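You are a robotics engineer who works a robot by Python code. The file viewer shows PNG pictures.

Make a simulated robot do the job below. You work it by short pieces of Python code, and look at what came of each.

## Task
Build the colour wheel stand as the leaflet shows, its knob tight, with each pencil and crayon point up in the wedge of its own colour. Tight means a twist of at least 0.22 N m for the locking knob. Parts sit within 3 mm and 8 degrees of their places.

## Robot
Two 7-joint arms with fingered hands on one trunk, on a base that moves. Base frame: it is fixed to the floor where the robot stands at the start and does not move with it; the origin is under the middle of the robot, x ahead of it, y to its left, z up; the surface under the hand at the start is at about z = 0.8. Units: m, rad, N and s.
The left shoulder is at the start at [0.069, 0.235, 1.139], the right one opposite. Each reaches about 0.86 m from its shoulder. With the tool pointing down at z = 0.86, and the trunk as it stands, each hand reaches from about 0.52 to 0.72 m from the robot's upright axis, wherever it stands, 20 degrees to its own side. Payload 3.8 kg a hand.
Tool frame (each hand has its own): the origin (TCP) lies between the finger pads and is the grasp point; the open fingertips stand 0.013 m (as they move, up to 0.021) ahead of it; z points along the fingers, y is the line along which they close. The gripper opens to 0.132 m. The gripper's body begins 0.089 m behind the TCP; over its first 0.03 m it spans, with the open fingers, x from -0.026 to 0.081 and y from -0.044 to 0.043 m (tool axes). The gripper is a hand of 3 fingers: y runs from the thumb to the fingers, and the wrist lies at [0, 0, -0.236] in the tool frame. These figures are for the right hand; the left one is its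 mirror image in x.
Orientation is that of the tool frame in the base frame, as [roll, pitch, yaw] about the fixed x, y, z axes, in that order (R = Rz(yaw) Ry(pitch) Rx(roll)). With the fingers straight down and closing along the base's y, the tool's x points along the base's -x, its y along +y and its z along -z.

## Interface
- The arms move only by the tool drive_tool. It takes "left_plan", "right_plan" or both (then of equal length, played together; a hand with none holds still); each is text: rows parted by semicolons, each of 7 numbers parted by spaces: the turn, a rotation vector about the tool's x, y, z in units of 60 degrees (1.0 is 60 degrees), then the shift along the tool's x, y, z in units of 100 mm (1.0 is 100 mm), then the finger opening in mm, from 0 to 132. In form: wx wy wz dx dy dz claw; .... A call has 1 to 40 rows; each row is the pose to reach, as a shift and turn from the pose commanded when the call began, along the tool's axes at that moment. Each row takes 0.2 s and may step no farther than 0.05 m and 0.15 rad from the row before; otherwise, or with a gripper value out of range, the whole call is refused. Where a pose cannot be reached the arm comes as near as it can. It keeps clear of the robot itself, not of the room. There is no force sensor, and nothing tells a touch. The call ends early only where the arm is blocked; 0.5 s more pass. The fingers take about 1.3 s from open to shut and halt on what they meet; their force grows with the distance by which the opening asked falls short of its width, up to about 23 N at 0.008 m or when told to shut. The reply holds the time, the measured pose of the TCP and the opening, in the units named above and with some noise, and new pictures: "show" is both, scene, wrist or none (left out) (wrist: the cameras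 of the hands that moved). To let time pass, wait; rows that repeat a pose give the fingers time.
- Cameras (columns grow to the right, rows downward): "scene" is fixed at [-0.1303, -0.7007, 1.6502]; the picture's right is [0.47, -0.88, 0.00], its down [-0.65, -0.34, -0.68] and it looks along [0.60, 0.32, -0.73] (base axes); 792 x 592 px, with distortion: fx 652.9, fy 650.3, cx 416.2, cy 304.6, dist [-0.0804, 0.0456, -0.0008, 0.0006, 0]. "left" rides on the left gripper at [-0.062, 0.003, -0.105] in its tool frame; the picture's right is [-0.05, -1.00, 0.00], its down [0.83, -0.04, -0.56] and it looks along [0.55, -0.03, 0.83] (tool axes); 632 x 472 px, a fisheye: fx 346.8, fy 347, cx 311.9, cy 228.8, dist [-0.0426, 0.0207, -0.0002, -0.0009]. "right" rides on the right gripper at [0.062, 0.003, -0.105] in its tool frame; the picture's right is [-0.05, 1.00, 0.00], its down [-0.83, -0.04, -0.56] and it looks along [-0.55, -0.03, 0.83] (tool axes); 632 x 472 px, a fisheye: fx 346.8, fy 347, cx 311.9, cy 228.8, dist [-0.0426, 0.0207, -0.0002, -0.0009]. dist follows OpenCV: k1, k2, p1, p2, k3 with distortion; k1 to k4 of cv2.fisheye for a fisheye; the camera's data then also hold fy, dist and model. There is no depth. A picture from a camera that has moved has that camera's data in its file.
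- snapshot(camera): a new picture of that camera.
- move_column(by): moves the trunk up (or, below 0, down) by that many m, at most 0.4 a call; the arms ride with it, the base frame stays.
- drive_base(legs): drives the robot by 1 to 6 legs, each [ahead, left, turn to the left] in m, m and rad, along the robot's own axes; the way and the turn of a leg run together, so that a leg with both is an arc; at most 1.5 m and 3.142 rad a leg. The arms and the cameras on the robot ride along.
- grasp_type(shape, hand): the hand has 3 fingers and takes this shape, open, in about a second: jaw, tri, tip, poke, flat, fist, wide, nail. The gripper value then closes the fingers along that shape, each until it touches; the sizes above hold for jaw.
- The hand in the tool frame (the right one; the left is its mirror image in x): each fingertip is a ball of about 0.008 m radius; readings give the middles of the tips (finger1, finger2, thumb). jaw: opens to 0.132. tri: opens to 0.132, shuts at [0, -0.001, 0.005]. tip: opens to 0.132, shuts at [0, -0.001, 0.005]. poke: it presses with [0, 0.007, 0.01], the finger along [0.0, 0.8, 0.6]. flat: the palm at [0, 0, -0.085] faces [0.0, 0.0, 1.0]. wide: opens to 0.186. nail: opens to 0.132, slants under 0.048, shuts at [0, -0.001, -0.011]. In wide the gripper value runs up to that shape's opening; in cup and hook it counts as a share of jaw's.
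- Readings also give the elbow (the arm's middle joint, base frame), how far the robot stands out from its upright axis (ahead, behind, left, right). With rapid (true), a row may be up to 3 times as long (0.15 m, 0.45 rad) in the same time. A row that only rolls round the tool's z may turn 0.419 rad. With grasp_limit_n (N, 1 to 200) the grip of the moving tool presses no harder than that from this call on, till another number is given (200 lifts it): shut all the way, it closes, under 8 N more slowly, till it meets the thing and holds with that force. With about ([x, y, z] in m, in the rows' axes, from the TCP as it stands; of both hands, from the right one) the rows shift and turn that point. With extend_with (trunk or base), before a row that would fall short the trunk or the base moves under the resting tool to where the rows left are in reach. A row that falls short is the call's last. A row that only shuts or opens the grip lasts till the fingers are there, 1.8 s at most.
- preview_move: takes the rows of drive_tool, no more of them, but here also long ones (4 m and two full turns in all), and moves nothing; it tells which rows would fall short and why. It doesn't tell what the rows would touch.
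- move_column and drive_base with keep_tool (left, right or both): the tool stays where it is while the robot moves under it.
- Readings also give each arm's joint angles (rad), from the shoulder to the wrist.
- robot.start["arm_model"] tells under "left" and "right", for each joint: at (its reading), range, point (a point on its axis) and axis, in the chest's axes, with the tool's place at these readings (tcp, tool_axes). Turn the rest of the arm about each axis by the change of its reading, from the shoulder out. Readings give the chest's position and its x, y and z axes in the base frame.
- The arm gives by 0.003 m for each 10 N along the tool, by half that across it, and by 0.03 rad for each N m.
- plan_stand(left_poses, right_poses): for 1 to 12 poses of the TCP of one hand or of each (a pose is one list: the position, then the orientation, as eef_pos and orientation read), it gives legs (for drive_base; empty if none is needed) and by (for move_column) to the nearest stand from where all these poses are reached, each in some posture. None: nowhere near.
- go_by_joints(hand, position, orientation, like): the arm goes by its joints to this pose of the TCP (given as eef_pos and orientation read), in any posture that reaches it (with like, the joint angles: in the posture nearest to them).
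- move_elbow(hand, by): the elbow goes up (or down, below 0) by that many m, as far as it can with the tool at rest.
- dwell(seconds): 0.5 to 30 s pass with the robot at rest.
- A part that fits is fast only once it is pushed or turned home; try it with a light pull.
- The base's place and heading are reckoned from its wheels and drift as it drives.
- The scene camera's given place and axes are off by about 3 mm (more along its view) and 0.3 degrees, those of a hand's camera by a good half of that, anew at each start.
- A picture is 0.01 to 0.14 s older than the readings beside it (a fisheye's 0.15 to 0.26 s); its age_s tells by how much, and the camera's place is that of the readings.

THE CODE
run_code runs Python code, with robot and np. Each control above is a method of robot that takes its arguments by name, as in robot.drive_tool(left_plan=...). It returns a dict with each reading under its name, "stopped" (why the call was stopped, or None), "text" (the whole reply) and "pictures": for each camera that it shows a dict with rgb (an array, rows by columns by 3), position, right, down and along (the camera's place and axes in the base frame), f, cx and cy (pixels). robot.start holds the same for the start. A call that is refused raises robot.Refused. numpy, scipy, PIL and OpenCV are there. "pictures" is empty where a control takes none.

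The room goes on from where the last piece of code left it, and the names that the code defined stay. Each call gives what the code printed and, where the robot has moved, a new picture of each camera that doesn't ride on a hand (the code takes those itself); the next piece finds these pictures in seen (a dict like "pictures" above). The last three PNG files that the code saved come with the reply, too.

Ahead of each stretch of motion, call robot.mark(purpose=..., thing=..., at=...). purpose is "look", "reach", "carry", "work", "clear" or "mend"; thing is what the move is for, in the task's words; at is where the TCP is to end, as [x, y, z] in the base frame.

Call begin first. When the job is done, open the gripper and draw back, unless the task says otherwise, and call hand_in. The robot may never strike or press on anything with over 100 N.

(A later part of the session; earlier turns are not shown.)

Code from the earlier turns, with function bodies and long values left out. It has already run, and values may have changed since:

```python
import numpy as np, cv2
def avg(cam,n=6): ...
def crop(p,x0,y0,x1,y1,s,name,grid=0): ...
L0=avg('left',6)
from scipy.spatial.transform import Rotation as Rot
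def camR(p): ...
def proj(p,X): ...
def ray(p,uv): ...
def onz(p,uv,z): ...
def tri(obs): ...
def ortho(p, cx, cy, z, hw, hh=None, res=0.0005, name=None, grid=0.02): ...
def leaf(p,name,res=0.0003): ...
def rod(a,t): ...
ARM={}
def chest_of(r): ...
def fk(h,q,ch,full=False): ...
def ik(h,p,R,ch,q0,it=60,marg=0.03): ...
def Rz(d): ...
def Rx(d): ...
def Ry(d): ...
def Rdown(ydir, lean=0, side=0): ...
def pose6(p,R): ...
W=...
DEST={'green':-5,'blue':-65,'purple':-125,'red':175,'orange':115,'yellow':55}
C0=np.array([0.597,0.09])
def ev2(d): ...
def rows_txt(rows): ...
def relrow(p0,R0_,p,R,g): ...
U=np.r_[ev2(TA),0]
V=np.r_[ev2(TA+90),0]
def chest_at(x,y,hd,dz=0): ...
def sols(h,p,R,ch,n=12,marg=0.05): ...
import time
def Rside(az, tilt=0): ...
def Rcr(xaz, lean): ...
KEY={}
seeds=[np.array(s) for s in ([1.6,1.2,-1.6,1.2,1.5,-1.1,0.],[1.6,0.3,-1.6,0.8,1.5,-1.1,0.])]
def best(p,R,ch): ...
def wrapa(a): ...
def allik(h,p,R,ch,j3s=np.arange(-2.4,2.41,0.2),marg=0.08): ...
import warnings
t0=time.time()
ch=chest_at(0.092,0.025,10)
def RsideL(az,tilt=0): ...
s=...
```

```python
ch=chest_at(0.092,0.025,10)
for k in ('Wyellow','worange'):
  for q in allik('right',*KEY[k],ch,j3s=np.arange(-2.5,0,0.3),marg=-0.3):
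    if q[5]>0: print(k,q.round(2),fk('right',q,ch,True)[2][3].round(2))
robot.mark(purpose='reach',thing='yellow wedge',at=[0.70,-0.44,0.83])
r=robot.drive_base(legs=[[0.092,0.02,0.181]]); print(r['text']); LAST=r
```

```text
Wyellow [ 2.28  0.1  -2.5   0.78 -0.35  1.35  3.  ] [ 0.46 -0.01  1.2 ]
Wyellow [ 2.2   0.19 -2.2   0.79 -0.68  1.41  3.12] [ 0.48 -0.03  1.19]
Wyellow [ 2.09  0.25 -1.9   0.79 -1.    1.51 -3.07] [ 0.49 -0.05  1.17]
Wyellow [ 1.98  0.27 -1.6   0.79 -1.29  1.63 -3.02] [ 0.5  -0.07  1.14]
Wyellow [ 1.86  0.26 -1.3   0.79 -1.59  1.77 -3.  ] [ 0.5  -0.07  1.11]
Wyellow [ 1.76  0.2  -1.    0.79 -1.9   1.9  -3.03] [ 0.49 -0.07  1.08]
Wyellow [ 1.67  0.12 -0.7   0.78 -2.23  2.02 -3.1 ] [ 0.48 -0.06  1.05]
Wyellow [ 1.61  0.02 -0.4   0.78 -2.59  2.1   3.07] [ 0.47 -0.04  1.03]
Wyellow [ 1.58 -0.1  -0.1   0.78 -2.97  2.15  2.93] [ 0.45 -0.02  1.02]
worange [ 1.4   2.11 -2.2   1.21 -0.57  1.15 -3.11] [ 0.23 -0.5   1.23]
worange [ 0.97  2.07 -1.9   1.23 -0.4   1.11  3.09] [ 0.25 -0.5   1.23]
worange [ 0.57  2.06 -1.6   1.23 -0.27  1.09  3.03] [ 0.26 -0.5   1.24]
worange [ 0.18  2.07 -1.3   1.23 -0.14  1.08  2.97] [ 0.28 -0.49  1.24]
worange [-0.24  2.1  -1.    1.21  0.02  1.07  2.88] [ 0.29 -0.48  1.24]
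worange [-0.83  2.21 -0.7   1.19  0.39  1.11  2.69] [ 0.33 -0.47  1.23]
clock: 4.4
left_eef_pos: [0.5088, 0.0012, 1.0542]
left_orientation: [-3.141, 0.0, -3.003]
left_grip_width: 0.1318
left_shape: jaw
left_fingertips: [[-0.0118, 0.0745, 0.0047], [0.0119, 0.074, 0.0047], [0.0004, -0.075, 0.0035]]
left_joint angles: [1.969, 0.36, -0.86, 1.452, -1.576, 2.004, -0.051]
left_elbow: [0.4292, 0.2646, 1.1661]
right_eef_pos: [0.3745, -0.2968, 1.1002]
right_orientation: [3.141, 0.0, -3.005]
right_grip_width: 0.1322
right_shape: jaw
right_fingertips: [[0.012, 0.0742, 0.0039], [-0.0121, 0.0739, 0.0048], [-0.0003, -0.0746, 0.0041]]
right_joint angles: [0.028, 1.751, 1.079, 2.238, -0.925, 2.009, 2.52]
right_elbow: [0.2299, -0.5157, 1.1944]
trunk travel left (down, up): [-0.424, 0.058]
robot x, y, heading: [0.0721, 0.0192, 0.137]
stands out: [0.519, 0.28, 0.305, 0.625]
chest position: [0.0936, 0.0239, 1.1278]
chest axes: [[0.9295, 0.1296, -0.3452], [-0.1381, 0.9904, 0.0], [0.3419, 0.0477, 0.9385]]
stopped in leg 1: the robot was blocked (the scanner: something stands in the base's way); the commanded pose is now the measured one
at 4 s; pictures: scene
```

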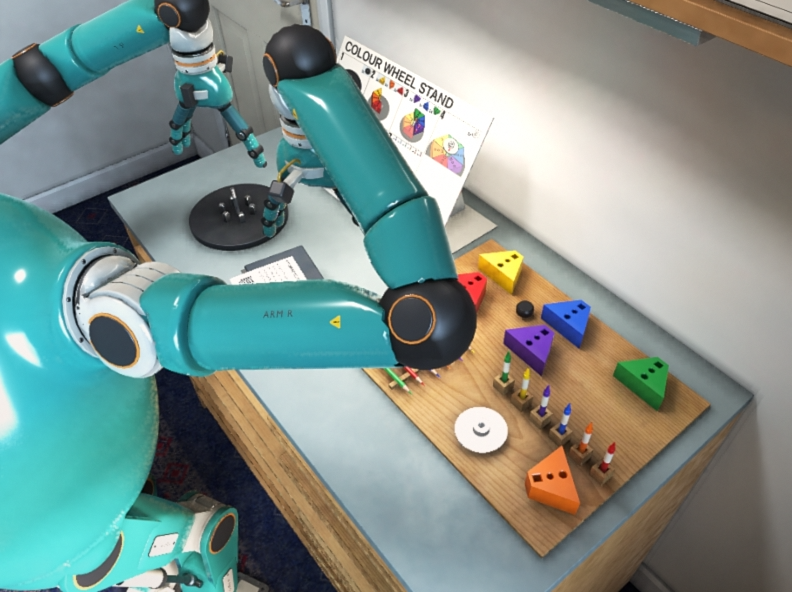

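```python
S1=avg('scene',8); R1=avg('right',4); L1=avg('left',4)
ch=chest_of(LAST)
for k,(p,R) in KEY.items():
    s=[q for q in allik('right',p,R,ch,j3s=[-1.6],marg=-0.3) if q[5]>0]
    print(k.ljust(8),*[q.round(2) for q in s])
crop(S1,180,170,300,260,9,'a.png',10)
crop(L1,0,0,632,472,2,'b.png',40)
crop(R1,0,0,632,472,2,'c.png',40)
```

```text
wyellow  [ 1.58  1.52 -1.6   1.33 -1.49  0.97  0.72]
Wyellow  [ 1.98 -0.01 -1.6   0.23 -1.33  1.71  2.96]
Cyellow 
wred     [ 1.56  1.72 -1.6   1.77 -1.67  0.94  1.02]
Wred     [ 1.99  0.61 -1.6   1.77 -1.75  1.33  1.85]
Cred     [ 2.09  0.63 -1.6   1.87 -1.72  1.37 -2.77]
wblue    [ 1.41  1.7  -1.6   1.15 -1.19  0.87  0.24]
Wblue    [ 1.9   0.81 -1.6   1.4  -1.19  1.14 -0.97]
Cblue    [ 1.95  0.88 -1.6   1.4  -1.08  1.18  0.52]
wpurple  [ 1.34  1.96 -1.6   1.63 -1.37  0.74  0.5 ]
Wpurple  [ 1.92  0.9  -1.6   1.86 -1.67  1.05  0.6 ]
Cpurple  [ 1.99  1.01 -1.6   1.99 -1.64  1.03  2.2 ]
wgreen   [ 1.15  1.51 -1.6   0.35 -0.61  1.1  -0.5 ]
Wgreen   [ 1.93  0.35 -1.6   0.63 -1.11  1.56 -2.27]
Cgreen  
worange  [ 0.77  2.03 -1.6   1.21 -0.46  1.14 -3.1 ]
Worange  [ 2.02  0.31 -1.6   1.18 -1.52  1.53  2.56]
Corange  [ 2.11  0.24 -1.6   1.12 -1.46  1.61 -2.15]
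knob     [ 1.5   1.58 -1.6   1.15 -1.19  1.17  0.35]
cap      [ 1.06  2.27 -1.6   1.96 -1.13  0.72  0.27]
pg       [ 1.39  2.05 -1.6   2.35 -1.65  0.95  1.17]
py       [ 1.51  1.82 -1.6   1.87 -1.44  1.05  0.88]
cr       [ 0.67  2.23 -1.6   1.42 -0.04  0.6   0.7 ]
K        [ 2.03  0.61 -1.6   1.38 -1.35  1.34  1.68]
at 4 s; pictures: a.png, b.png, c.png
```

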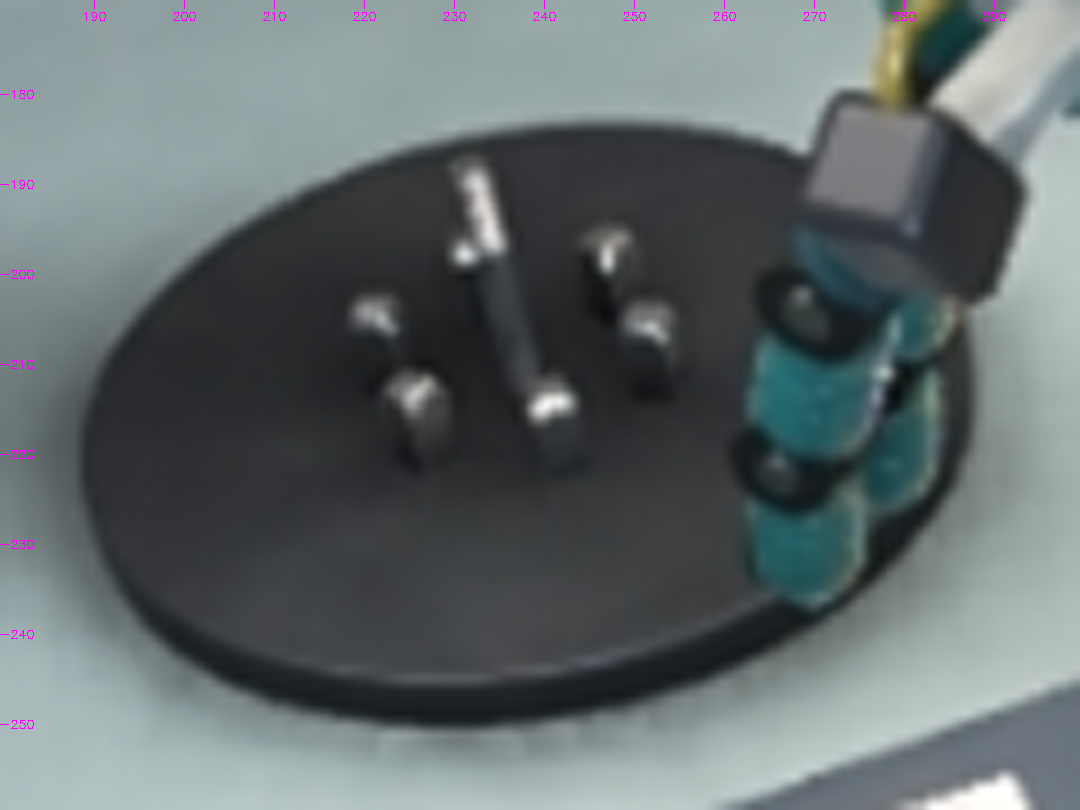

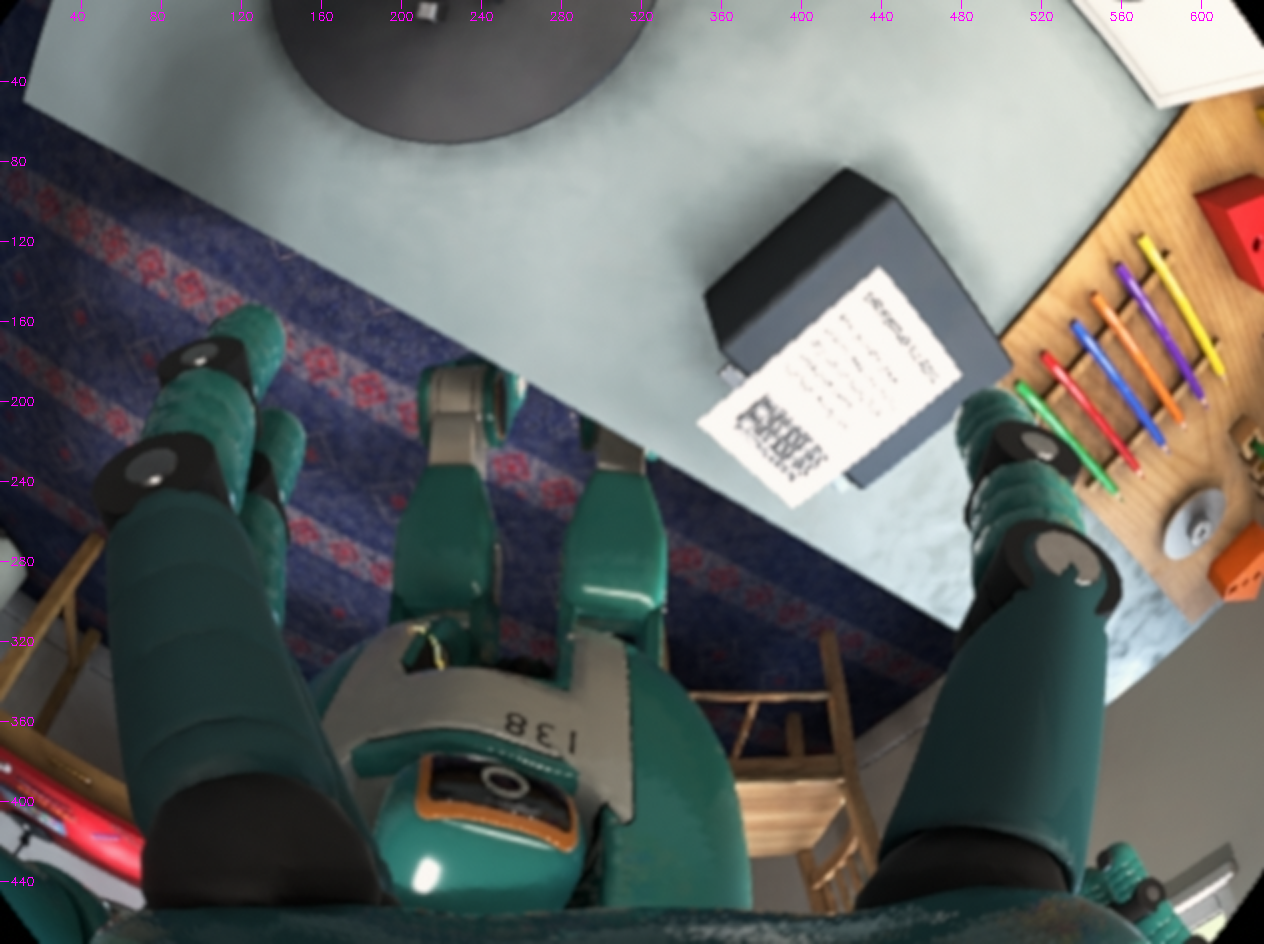

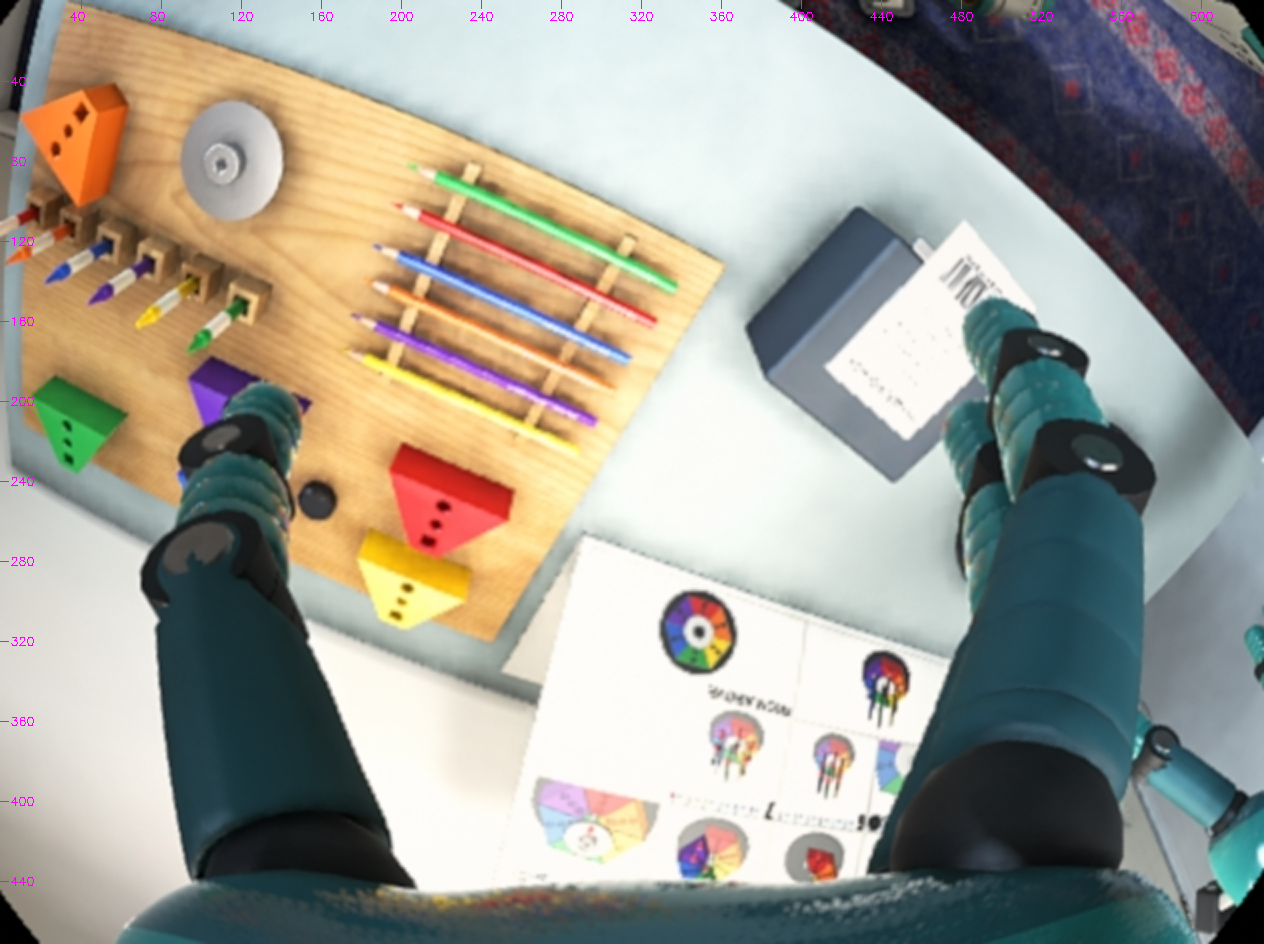

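```python
from scipy.spatial.transform import Slerp
from scipy.interpolate import PchipInterpolator
def meas(r,h): return np.array(r[h+'_eef_pos']),Rot.from_euler('xyz',r[h+'_orientation']).as_matrix()
CMD={}
def resync(r,hs=('left','right')):
    for h in hs:
        g=CMD[h][2] if h in CMD else 132
        CMD[h]=meas(r,h)+(g,)
resync(LAST)
def ang(A,B): return Rot.from_matrix(A.T@B).magnitude()
def path(h,wps,step=0.04,rstep=0.13,blend=0.03,n=None,ease=True):
    """wps: list of (p,R,g) (None keeps). Corner-rounded, eased path -> list of poses."""
    P=[CMD[h][0]];Rs=[CMD[h][1]];G=[CMD[h][2]]
    for w in wps:
        P.append(P[-1] if w[0] is None else np.array(w[0],float)); Rs.append(Rs[-1] if w[1] is None else w[1]); G.append(G[-1] if len(w)<3 or w[2] is None else w[2])
    P=np.array(P); cost=[max(np.linalg.norm(P[i+1]-P[i])/step,ang(Rs[i],Rs[i+1])/rstep,abs(G[i+1]-G[i])/25,0.05) for i in range(len(P)-1)]
    s=np.r_[0,np.cumsum(cost)]; sl=Slerp(s,Rot.from_matrix(np.array(Rs))); tot=s[-1]
    def pos(t): return np.array([np.interp(t,s,P[:,k]) for k in range(3)]).T
    N=n or max(1,int(np.ceil(tot+(1.5 if ease and tot>1.5 else 0))))
    if ease and N>=4:
        v=np.ones(N); v[0]=v[-1]=0.45; v[1]=v[-2]=0.8
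    else: v=np.ones(N)
    t=np.minimum(np.cumsum(v)/v.sum()*tot,tot); out=[]
    for x in t:
        w=min(blend/step,x,tot-x); pp=pos(np.linspace(x-w,x+w,11)).mean(0) if w>0 else pos(np.array([x]))[0]
        out.append((pp,sl([x]).as_matrix()[0],float(np.interp(x,s,G))))
    return out
def torows(h,poses):
    p0,R0_,_=CMD[h]; rows=[]; prev=np.zeros(3)
    for p,R,g in poses:
        rv=Rot.from_matrix(R0_.T@R).as_rotvec(); a=np.linalg.norm(rv)
        if a>1e-6:
            alt=rv*(a-2*np.pi)/a
            if np.linalg.norm(alt-prev)<np.linalg.norm(rv-prev): rv=alt
        prev=rv; rows.append(list(rv/np.radians(60))+list(R0_.T@(p-p0)*10)+[min(132,max(0,g))])
    return rows_txt(rows)
def brief(r,h):
    p,R=meas(r,h); c=CMD[h]
    print(h,'t=%.1f'%r['clock'],'pos',p,'err mm',((p-c[0])*1000).round(1),'rot err deg',np.degrees(Rot.from_matrix(R@c[1].T).as_rotvec()).round(2),'w',r[h+'_grip_width'],'q',np.round(r[h+'_joint angles'],2),'elbow',np.round(r[h+'_elbow'],2),'chest z',r['chest position'][2])
def prev(h,poses):
    r=robot.preview_move(**{h+'_plan':torows(h,poses)}); t=r['text'].split('\n')[0]; print(len(poses),'rows:',t[:420]); return 'would fall short' not in t
def run(h,poses,quiet=False,**kw):
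    global LAST
    r=robot.drive_tool(**{h+'_plan':torows(h,poses)},**kw); LAST=r
    CMD[h]=poses[-1]
    extra=[l for l in r['text'].split('\n') if not any(l.startswith(k) for k in ('clock','left_','right_','trunk travel','robot x','stands out','chest'))]
    if not quiet or r['stopped'] or extra: brief(r,h)
    if extra: print('   !!',extra)
    if r['stopped']: print('STOPPED',r['stopped'])
    return r
def go(h,wps,check=True,**kw):
    rk={k:kw.pop(k) for k in list(kw) if k in ('grasp_limit_n','extend_with','quiet')}
    poses=path(h,wps,**kw)
    if check:
        r=robot.preview_move(**{h+'_plan':torows(h,poses)})
        if 'would fall short' in r['text']: raise Exception(r['text'])
    return run(h,poses,**rk)
# left: over the base, camera looking straight down, then to the parking pose
Rl1=RsideL(-55,57); cam1=np.array([0.575,0.125,1.085]); pl1=cam1-Rl1@np.array([-0.062,0.003,-0.105]); print(pl1)
poses=path('left',[(pl1,Rl1,100)]); 
if prev('left',poses):
    robot.mark(purpose='look',thing='base with its pegs',at=[float(x) for x in pl1])
    run('left',poses)
    L2=avg('left',6); S2=avg('scene',6)
    crop(L2,0,0,632,472,2,'a.png',40); crop(L2,230,130,400,300,6,'b.png',10); crop(S2,140,60,320,260,5,'c.png',20)
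```

```text
[0.5755 0.119  0.9632]
11 rows: every row is in reach
left t=7.0 pos [0.5762 0.1206 0.9628] err mm [ 0.7  1.6 -0.4] rot err deg [ 0.01 -0.02  0.15] w 0.097 q [ 1.56  1.   -0.93  1.94 -1.7   1.21 -1.39] elbow [0.35 0.48 1.1 ] chest z 1.1257
   !! ["left joints allow a turn about the tool's z of: [1.571, -4.712]"]
at 7 s; pictures: scene, a.png, b.png, c.png
```

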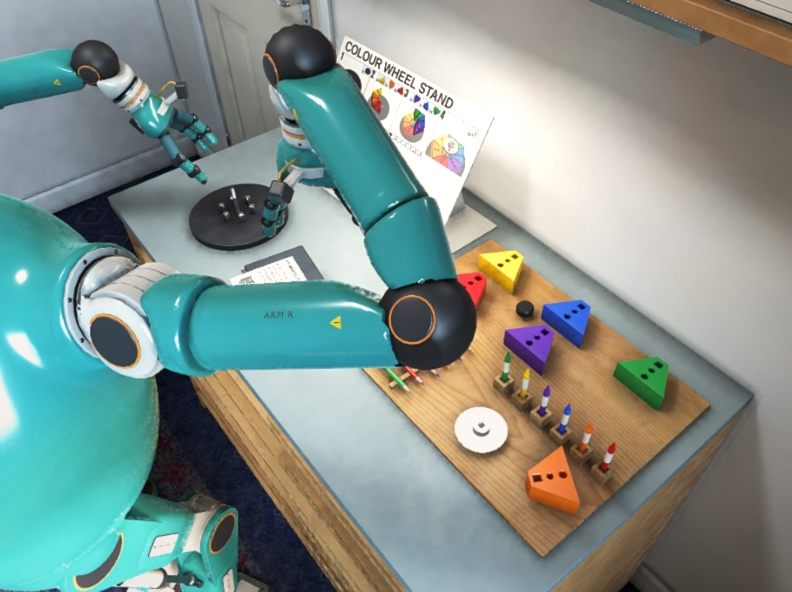

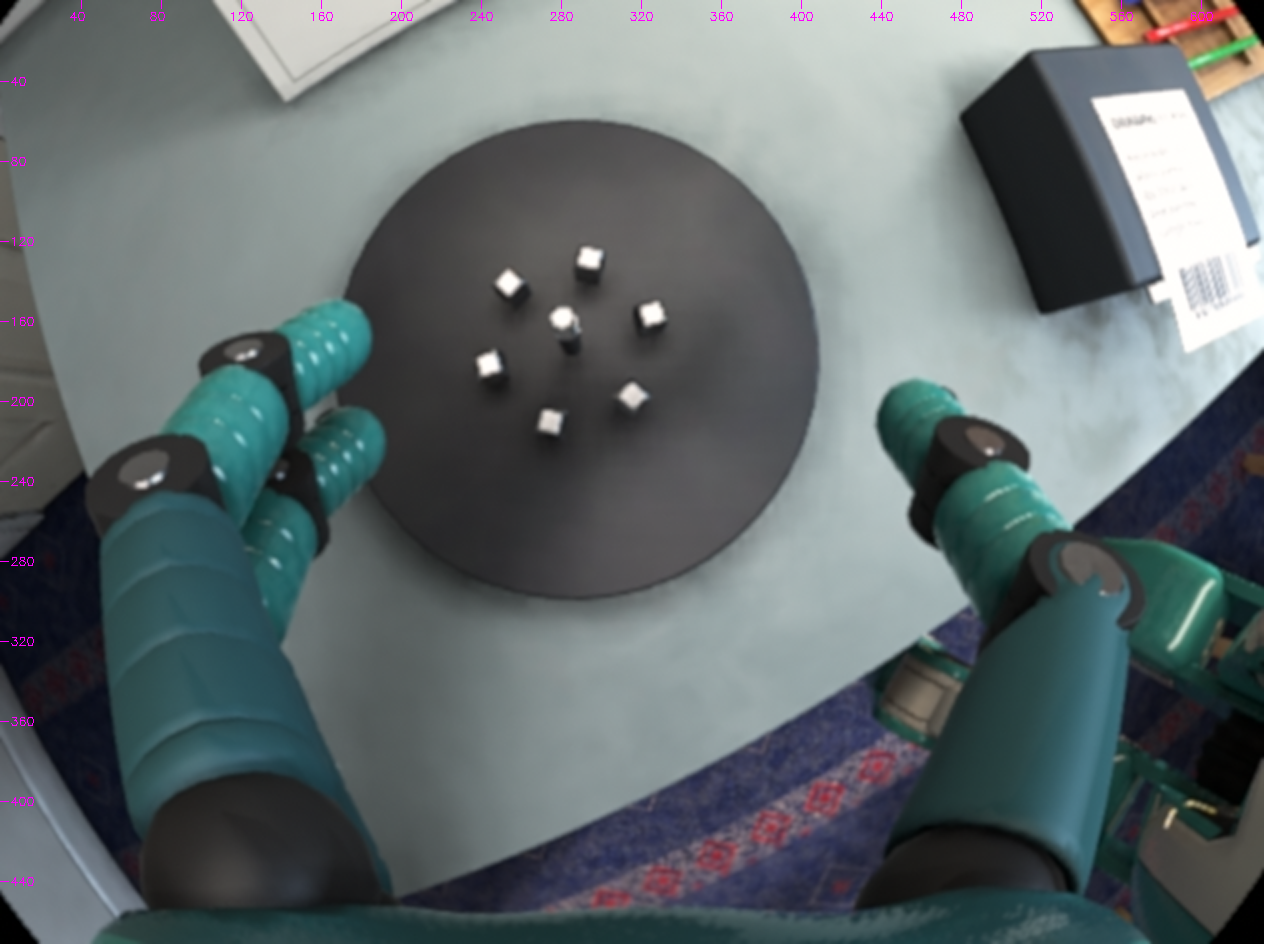

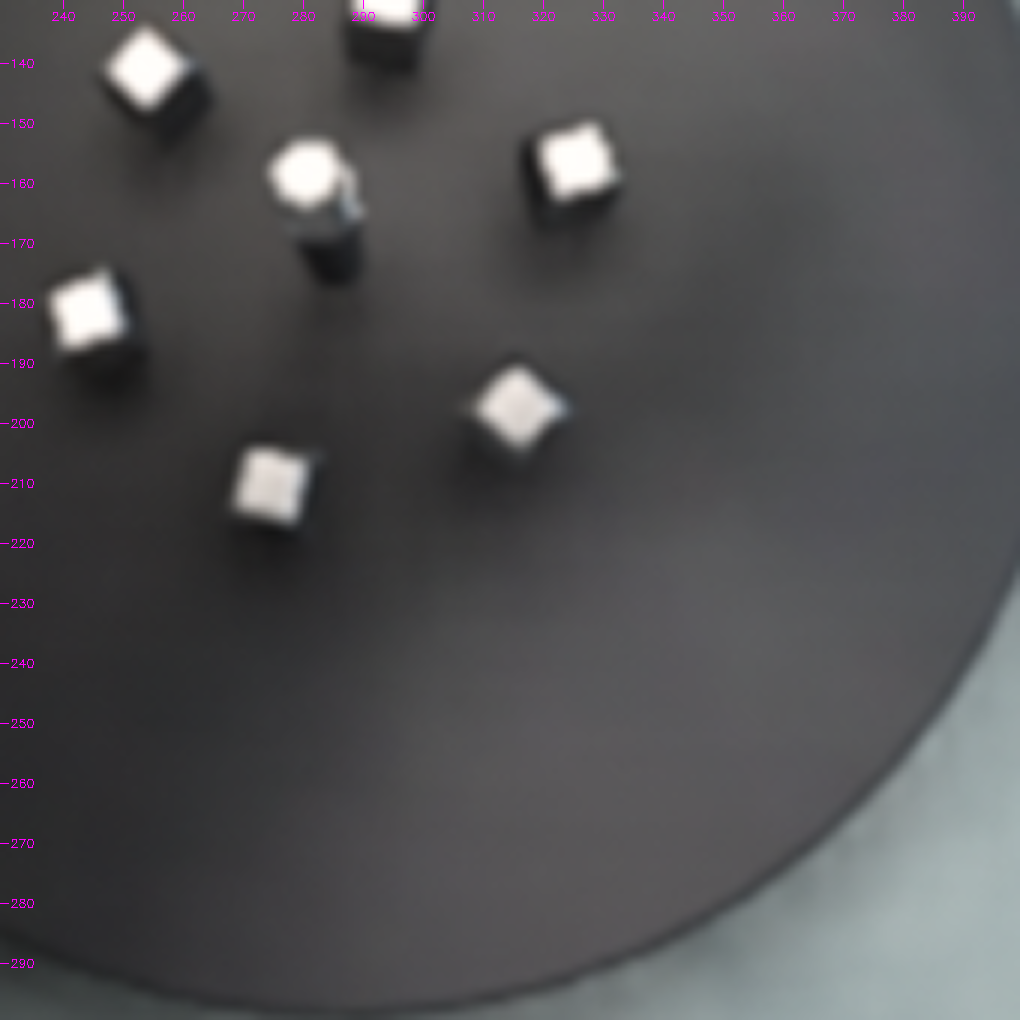

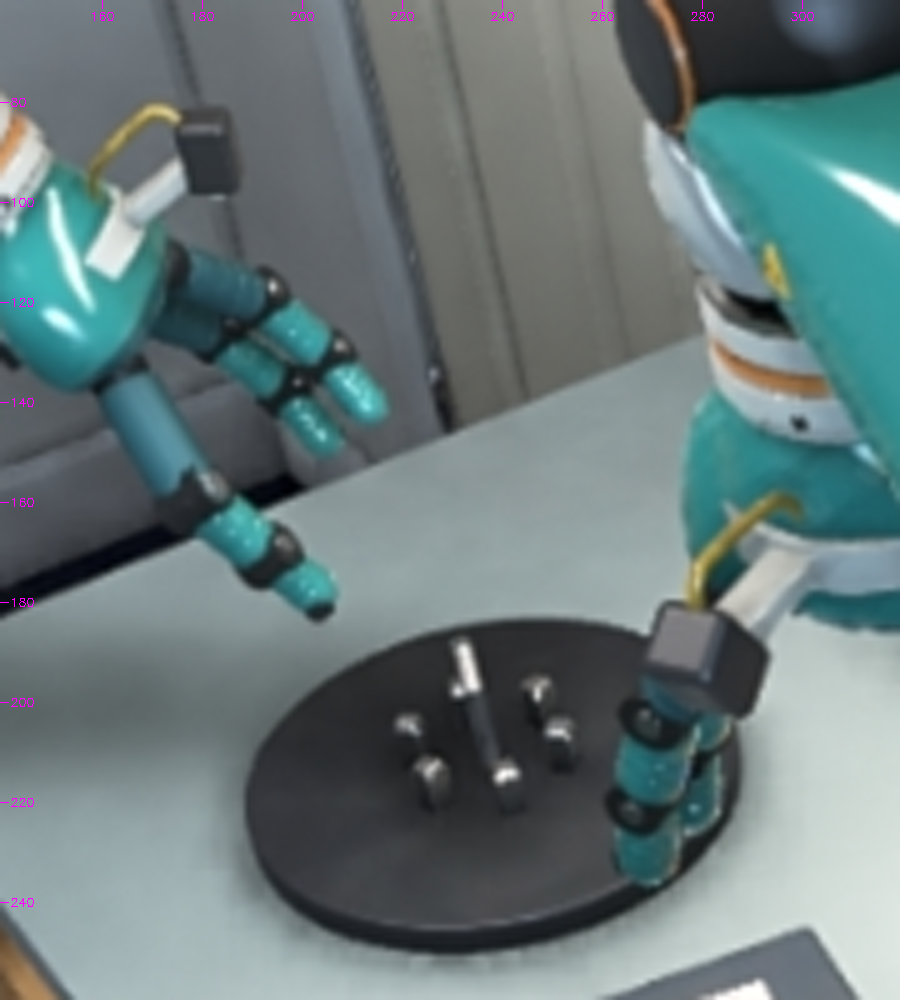

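```python
L2pose=meas(LAST,'left'); L2tips=LAST['left_fingertips']
C0=np.array([0.599,0.092])
az=115; pl2=np.r_[C0+0.185*ev2(az),0.925]; Rl2=RsideL(az+180,5)
poses=path('left',[(pl2,Rl2,58)])
if prev('left',poses):
    robot.mark(purpose='clear',thing='left hand out of the way, facing the base',at=[float(x) for x in pl2])
    run('left',poses); print(LAST['left_fingertips'])
    L3=avg('left',6); S3=avg('scene',6); L3pose=meas(LAST,'left')
    crop(L3,0,0,632,472,2,'a.png',40); crop(L3,230,130,400,300,6,'b.png',10); crop(S3,40,60,320,260,4,'c.png',20)
```

```text
9 rows: every row is in reach
left t=9.3 pos [0.5231 0.2605 0.9256] err mm [2.3 0.8 0.6] rot err deg [-0.24 -0.1   0.02] w 0.0519 q [ 0.45  0.95 -0.12  1.81 -0.83  0.91 -2.92] elbow [0.13 0.52 0.93] chest z 1.1272
   !! ["left joints allow a turn about the tool's z of: [0.349, -6.283]"]
[[-0.0119, 0.0338, 0.0044], [0.0122, 0.0343, 0.0049], [-0.0005, -0.0354, 0.0041]]
at 9 s; pictures: scene, a.png, b.png, c.png
```

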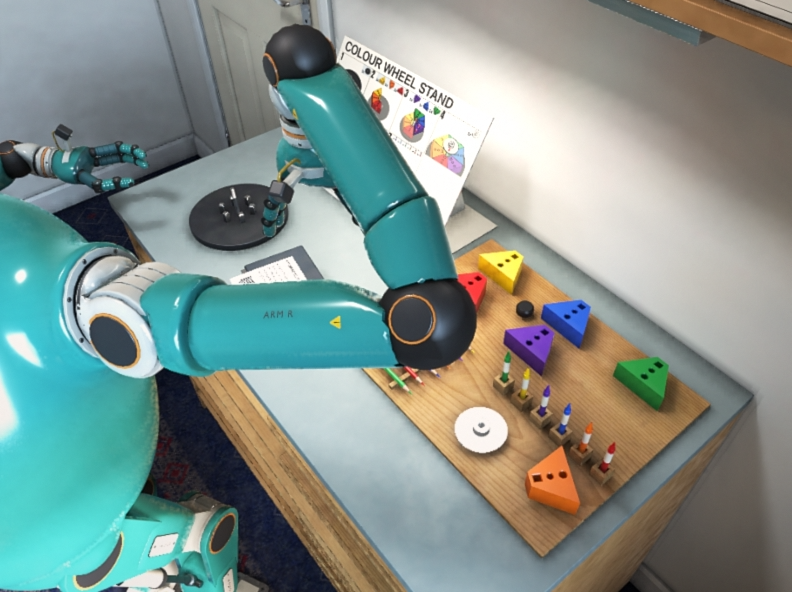

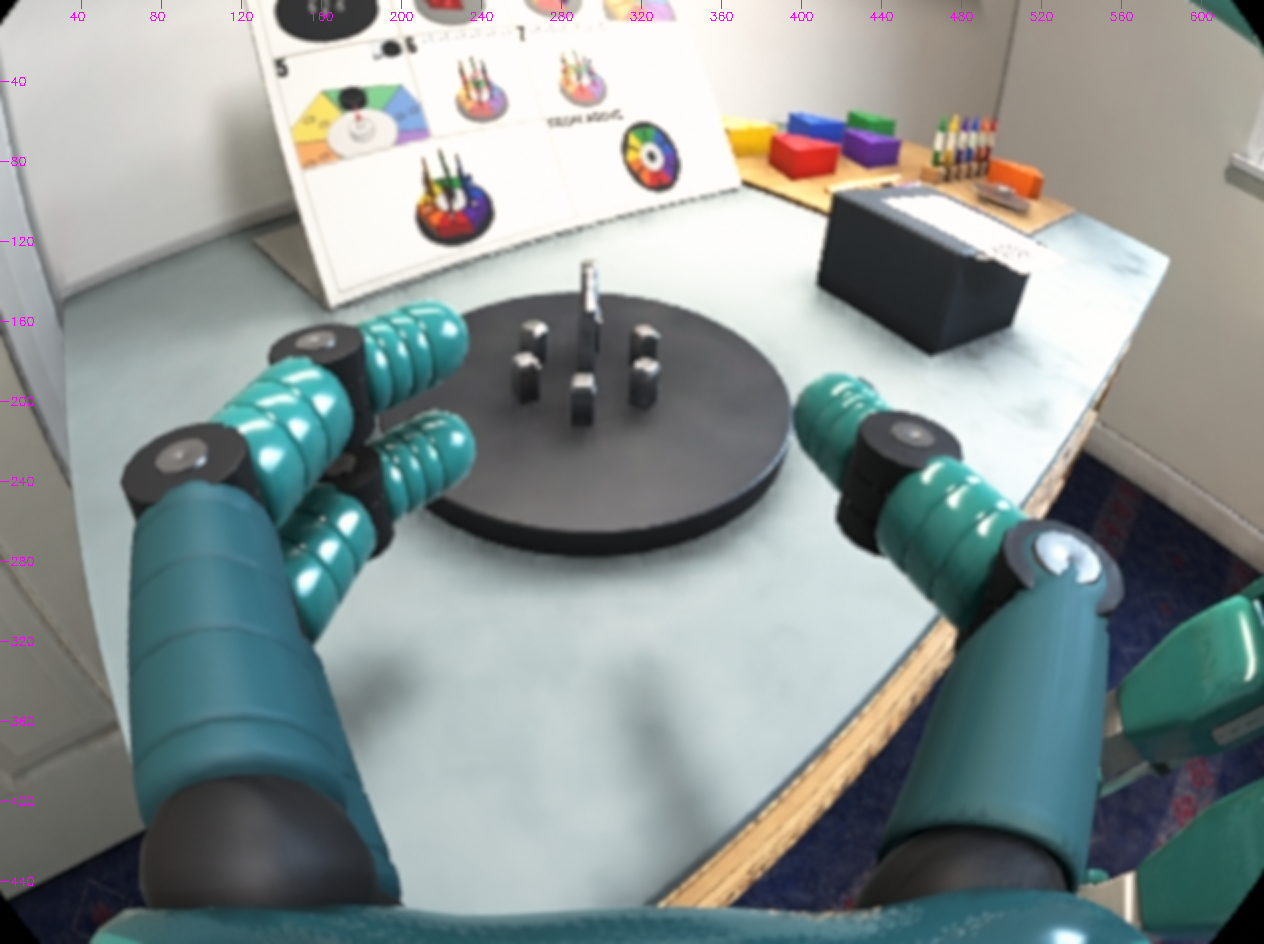

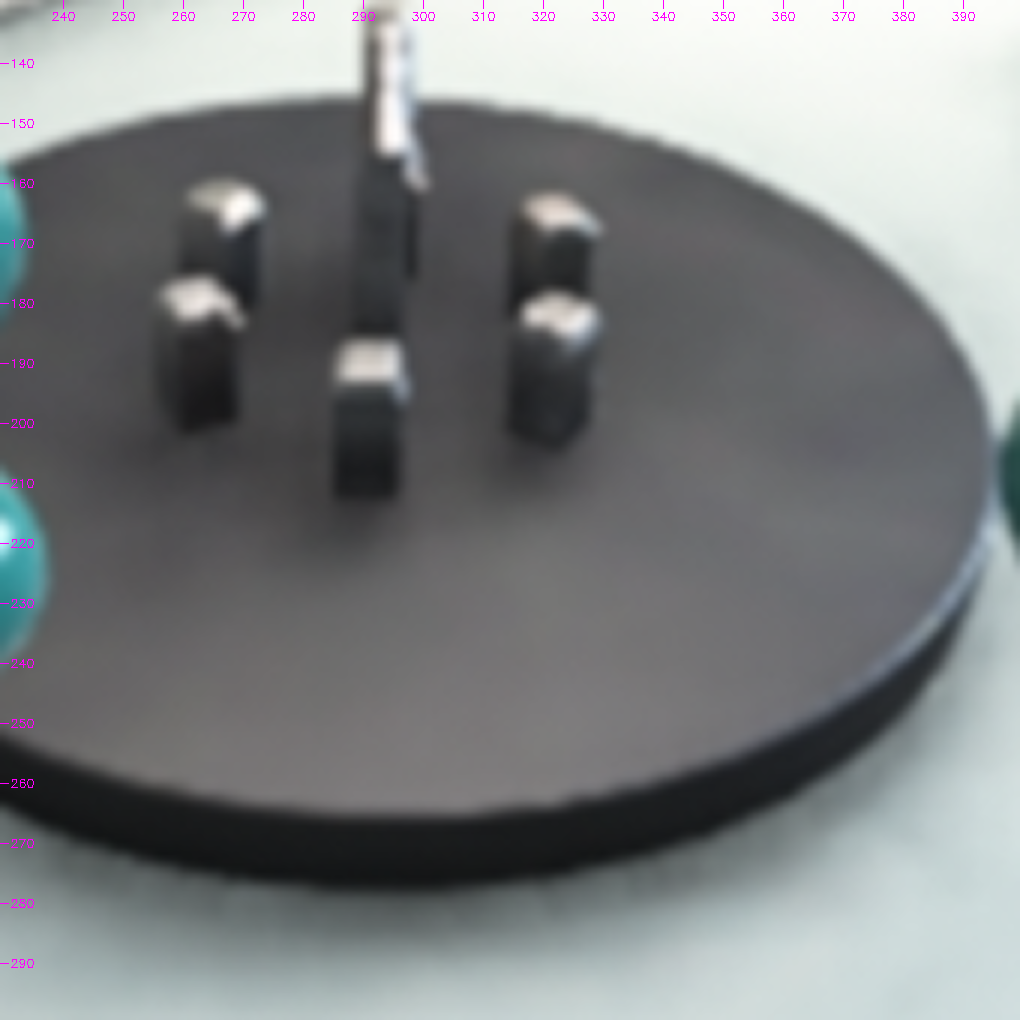

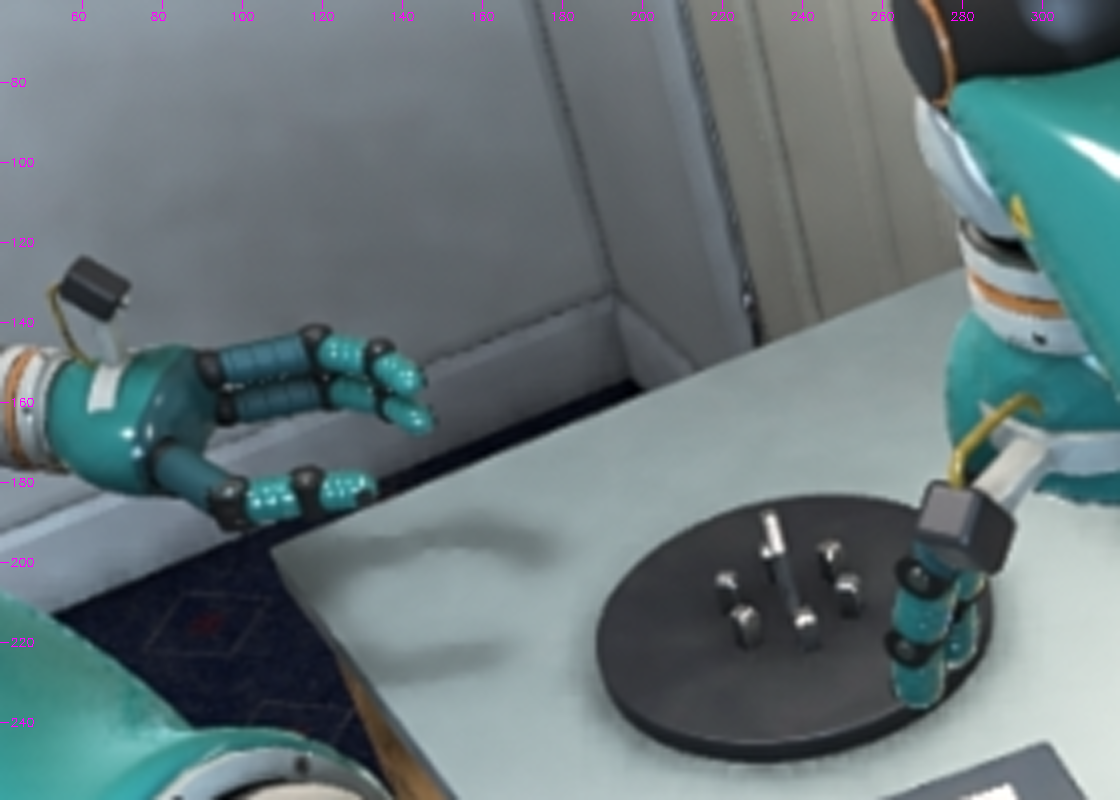

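```python
pegs2=[(294.6,129.3),(325.6,156.5),(315.8,197.5),(274.7,210.3),(243.9,181.5),(253.9,141.2)]
pegs3=[None,(321.7,164.5),(322.5,181),(291,188.5),(262,178.8),(267,162)]
for a,b in zip(pegs2,pegs3):
    if b: print(tri([(L2,a),(L3,b)]))
crop(L3,270,115,330,215,10,'a.png',10)
print('rod',tri([(L2,(280.4,158.5)),(L3,(294,132))]), 'scene',tri([(L2,(280.4,158.5)),(S3,(231.7,188))]))
def toolcam(p,pose):
    q=dict(p); P_,R_=pose; q['position']=R_.T@(p['position']-P_)
    for k in ('right','down','along'): q[k]=R_.T@p[k]
    return q
Lt=toolcam(L3,L3pose); print(Lt['position'],Lt['along'])
def onx(p,uv,x):
    d=ray(p,uv)[0]; return p['position']+d*(x-p['position'][0])/d[0]
for nm,im,pts in (('132',L0,[(99,177.5),(75,232.5),(519.5,222),(533,279)]),('97',L2,[(122,175),(71,233),(492,219.5),(541,284)]),('52',L3,[(157,170),(90,228),(456,217),(533,277)])):
    print(nm,'f dip',onx(Lt,pts[0],-0.022),'f pip',onx(Lt,pts[1],-0.0235),'t dip',onx(Lt,pts[2],-0.0115),'t pip',onx(Lt,pts[3],-0.013))
crop(L3,440,40,600,140,8,'b.png',10)
leaf(L3,'c.png')
```

```text
(array([0.5918, 0.0788, 0.8399]), [array([-0.8, -0.2]), array([0.6, 0. ])])
(array([0.5791, 0.1063, 0.8395]), [array([-0.4, -0.1]), array([0.4, 0. ])])
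(array([0.5968, 0.1313, 0.8396]), [array([-0.8, -0.2]), array([0.7, 0.1])])
(array([0.6274, 0.1286, 0.8389]), [array([-0.9, -0.2]), array([0.7, 0.1])])
(array([0.6395, 0.101 , 0.8401]), [array([-0.3, -0.1]), array([0.3, 0. ])])
rod (array([0.6098, 0.104 , 0.8787]), [array([-0.7, -0.2]), array([0.5, 0.1])]) scene (array([0.61  , 0.1034, 0.8747]), [array([-0., -0.]), array([-0.,  0.])])
[-0.0605  0.0021 -0.1049] [ 0.5556 -0.0289  0.8309]
132 f dip [-0.022   0.0623 -0.0254] f pip [-0.0235  0.0507 -0.055 ] t dip [-0.0115 -0.0686 -0.0221] t pip [-0.013  -0.0555 -0.0519]
97 f dip [-0.022   0.0546 -0.0239] f pip [-0.0235  0.0517 -0.0553] t dip [-0.0115 -0.0573 -0.0218] t pip [-0.013  -0.0572 -0.0538]
52 f dip [-0.022   0.0442 -0.0208] f pip [-0.0235  0.0476 -0.053 ] t dip [-0.0115 -0.044  -0.0217] t pip [-0.013  -0.0559 -0.0511]
at 9 s; pictures: a.png, b.png, c.png
```

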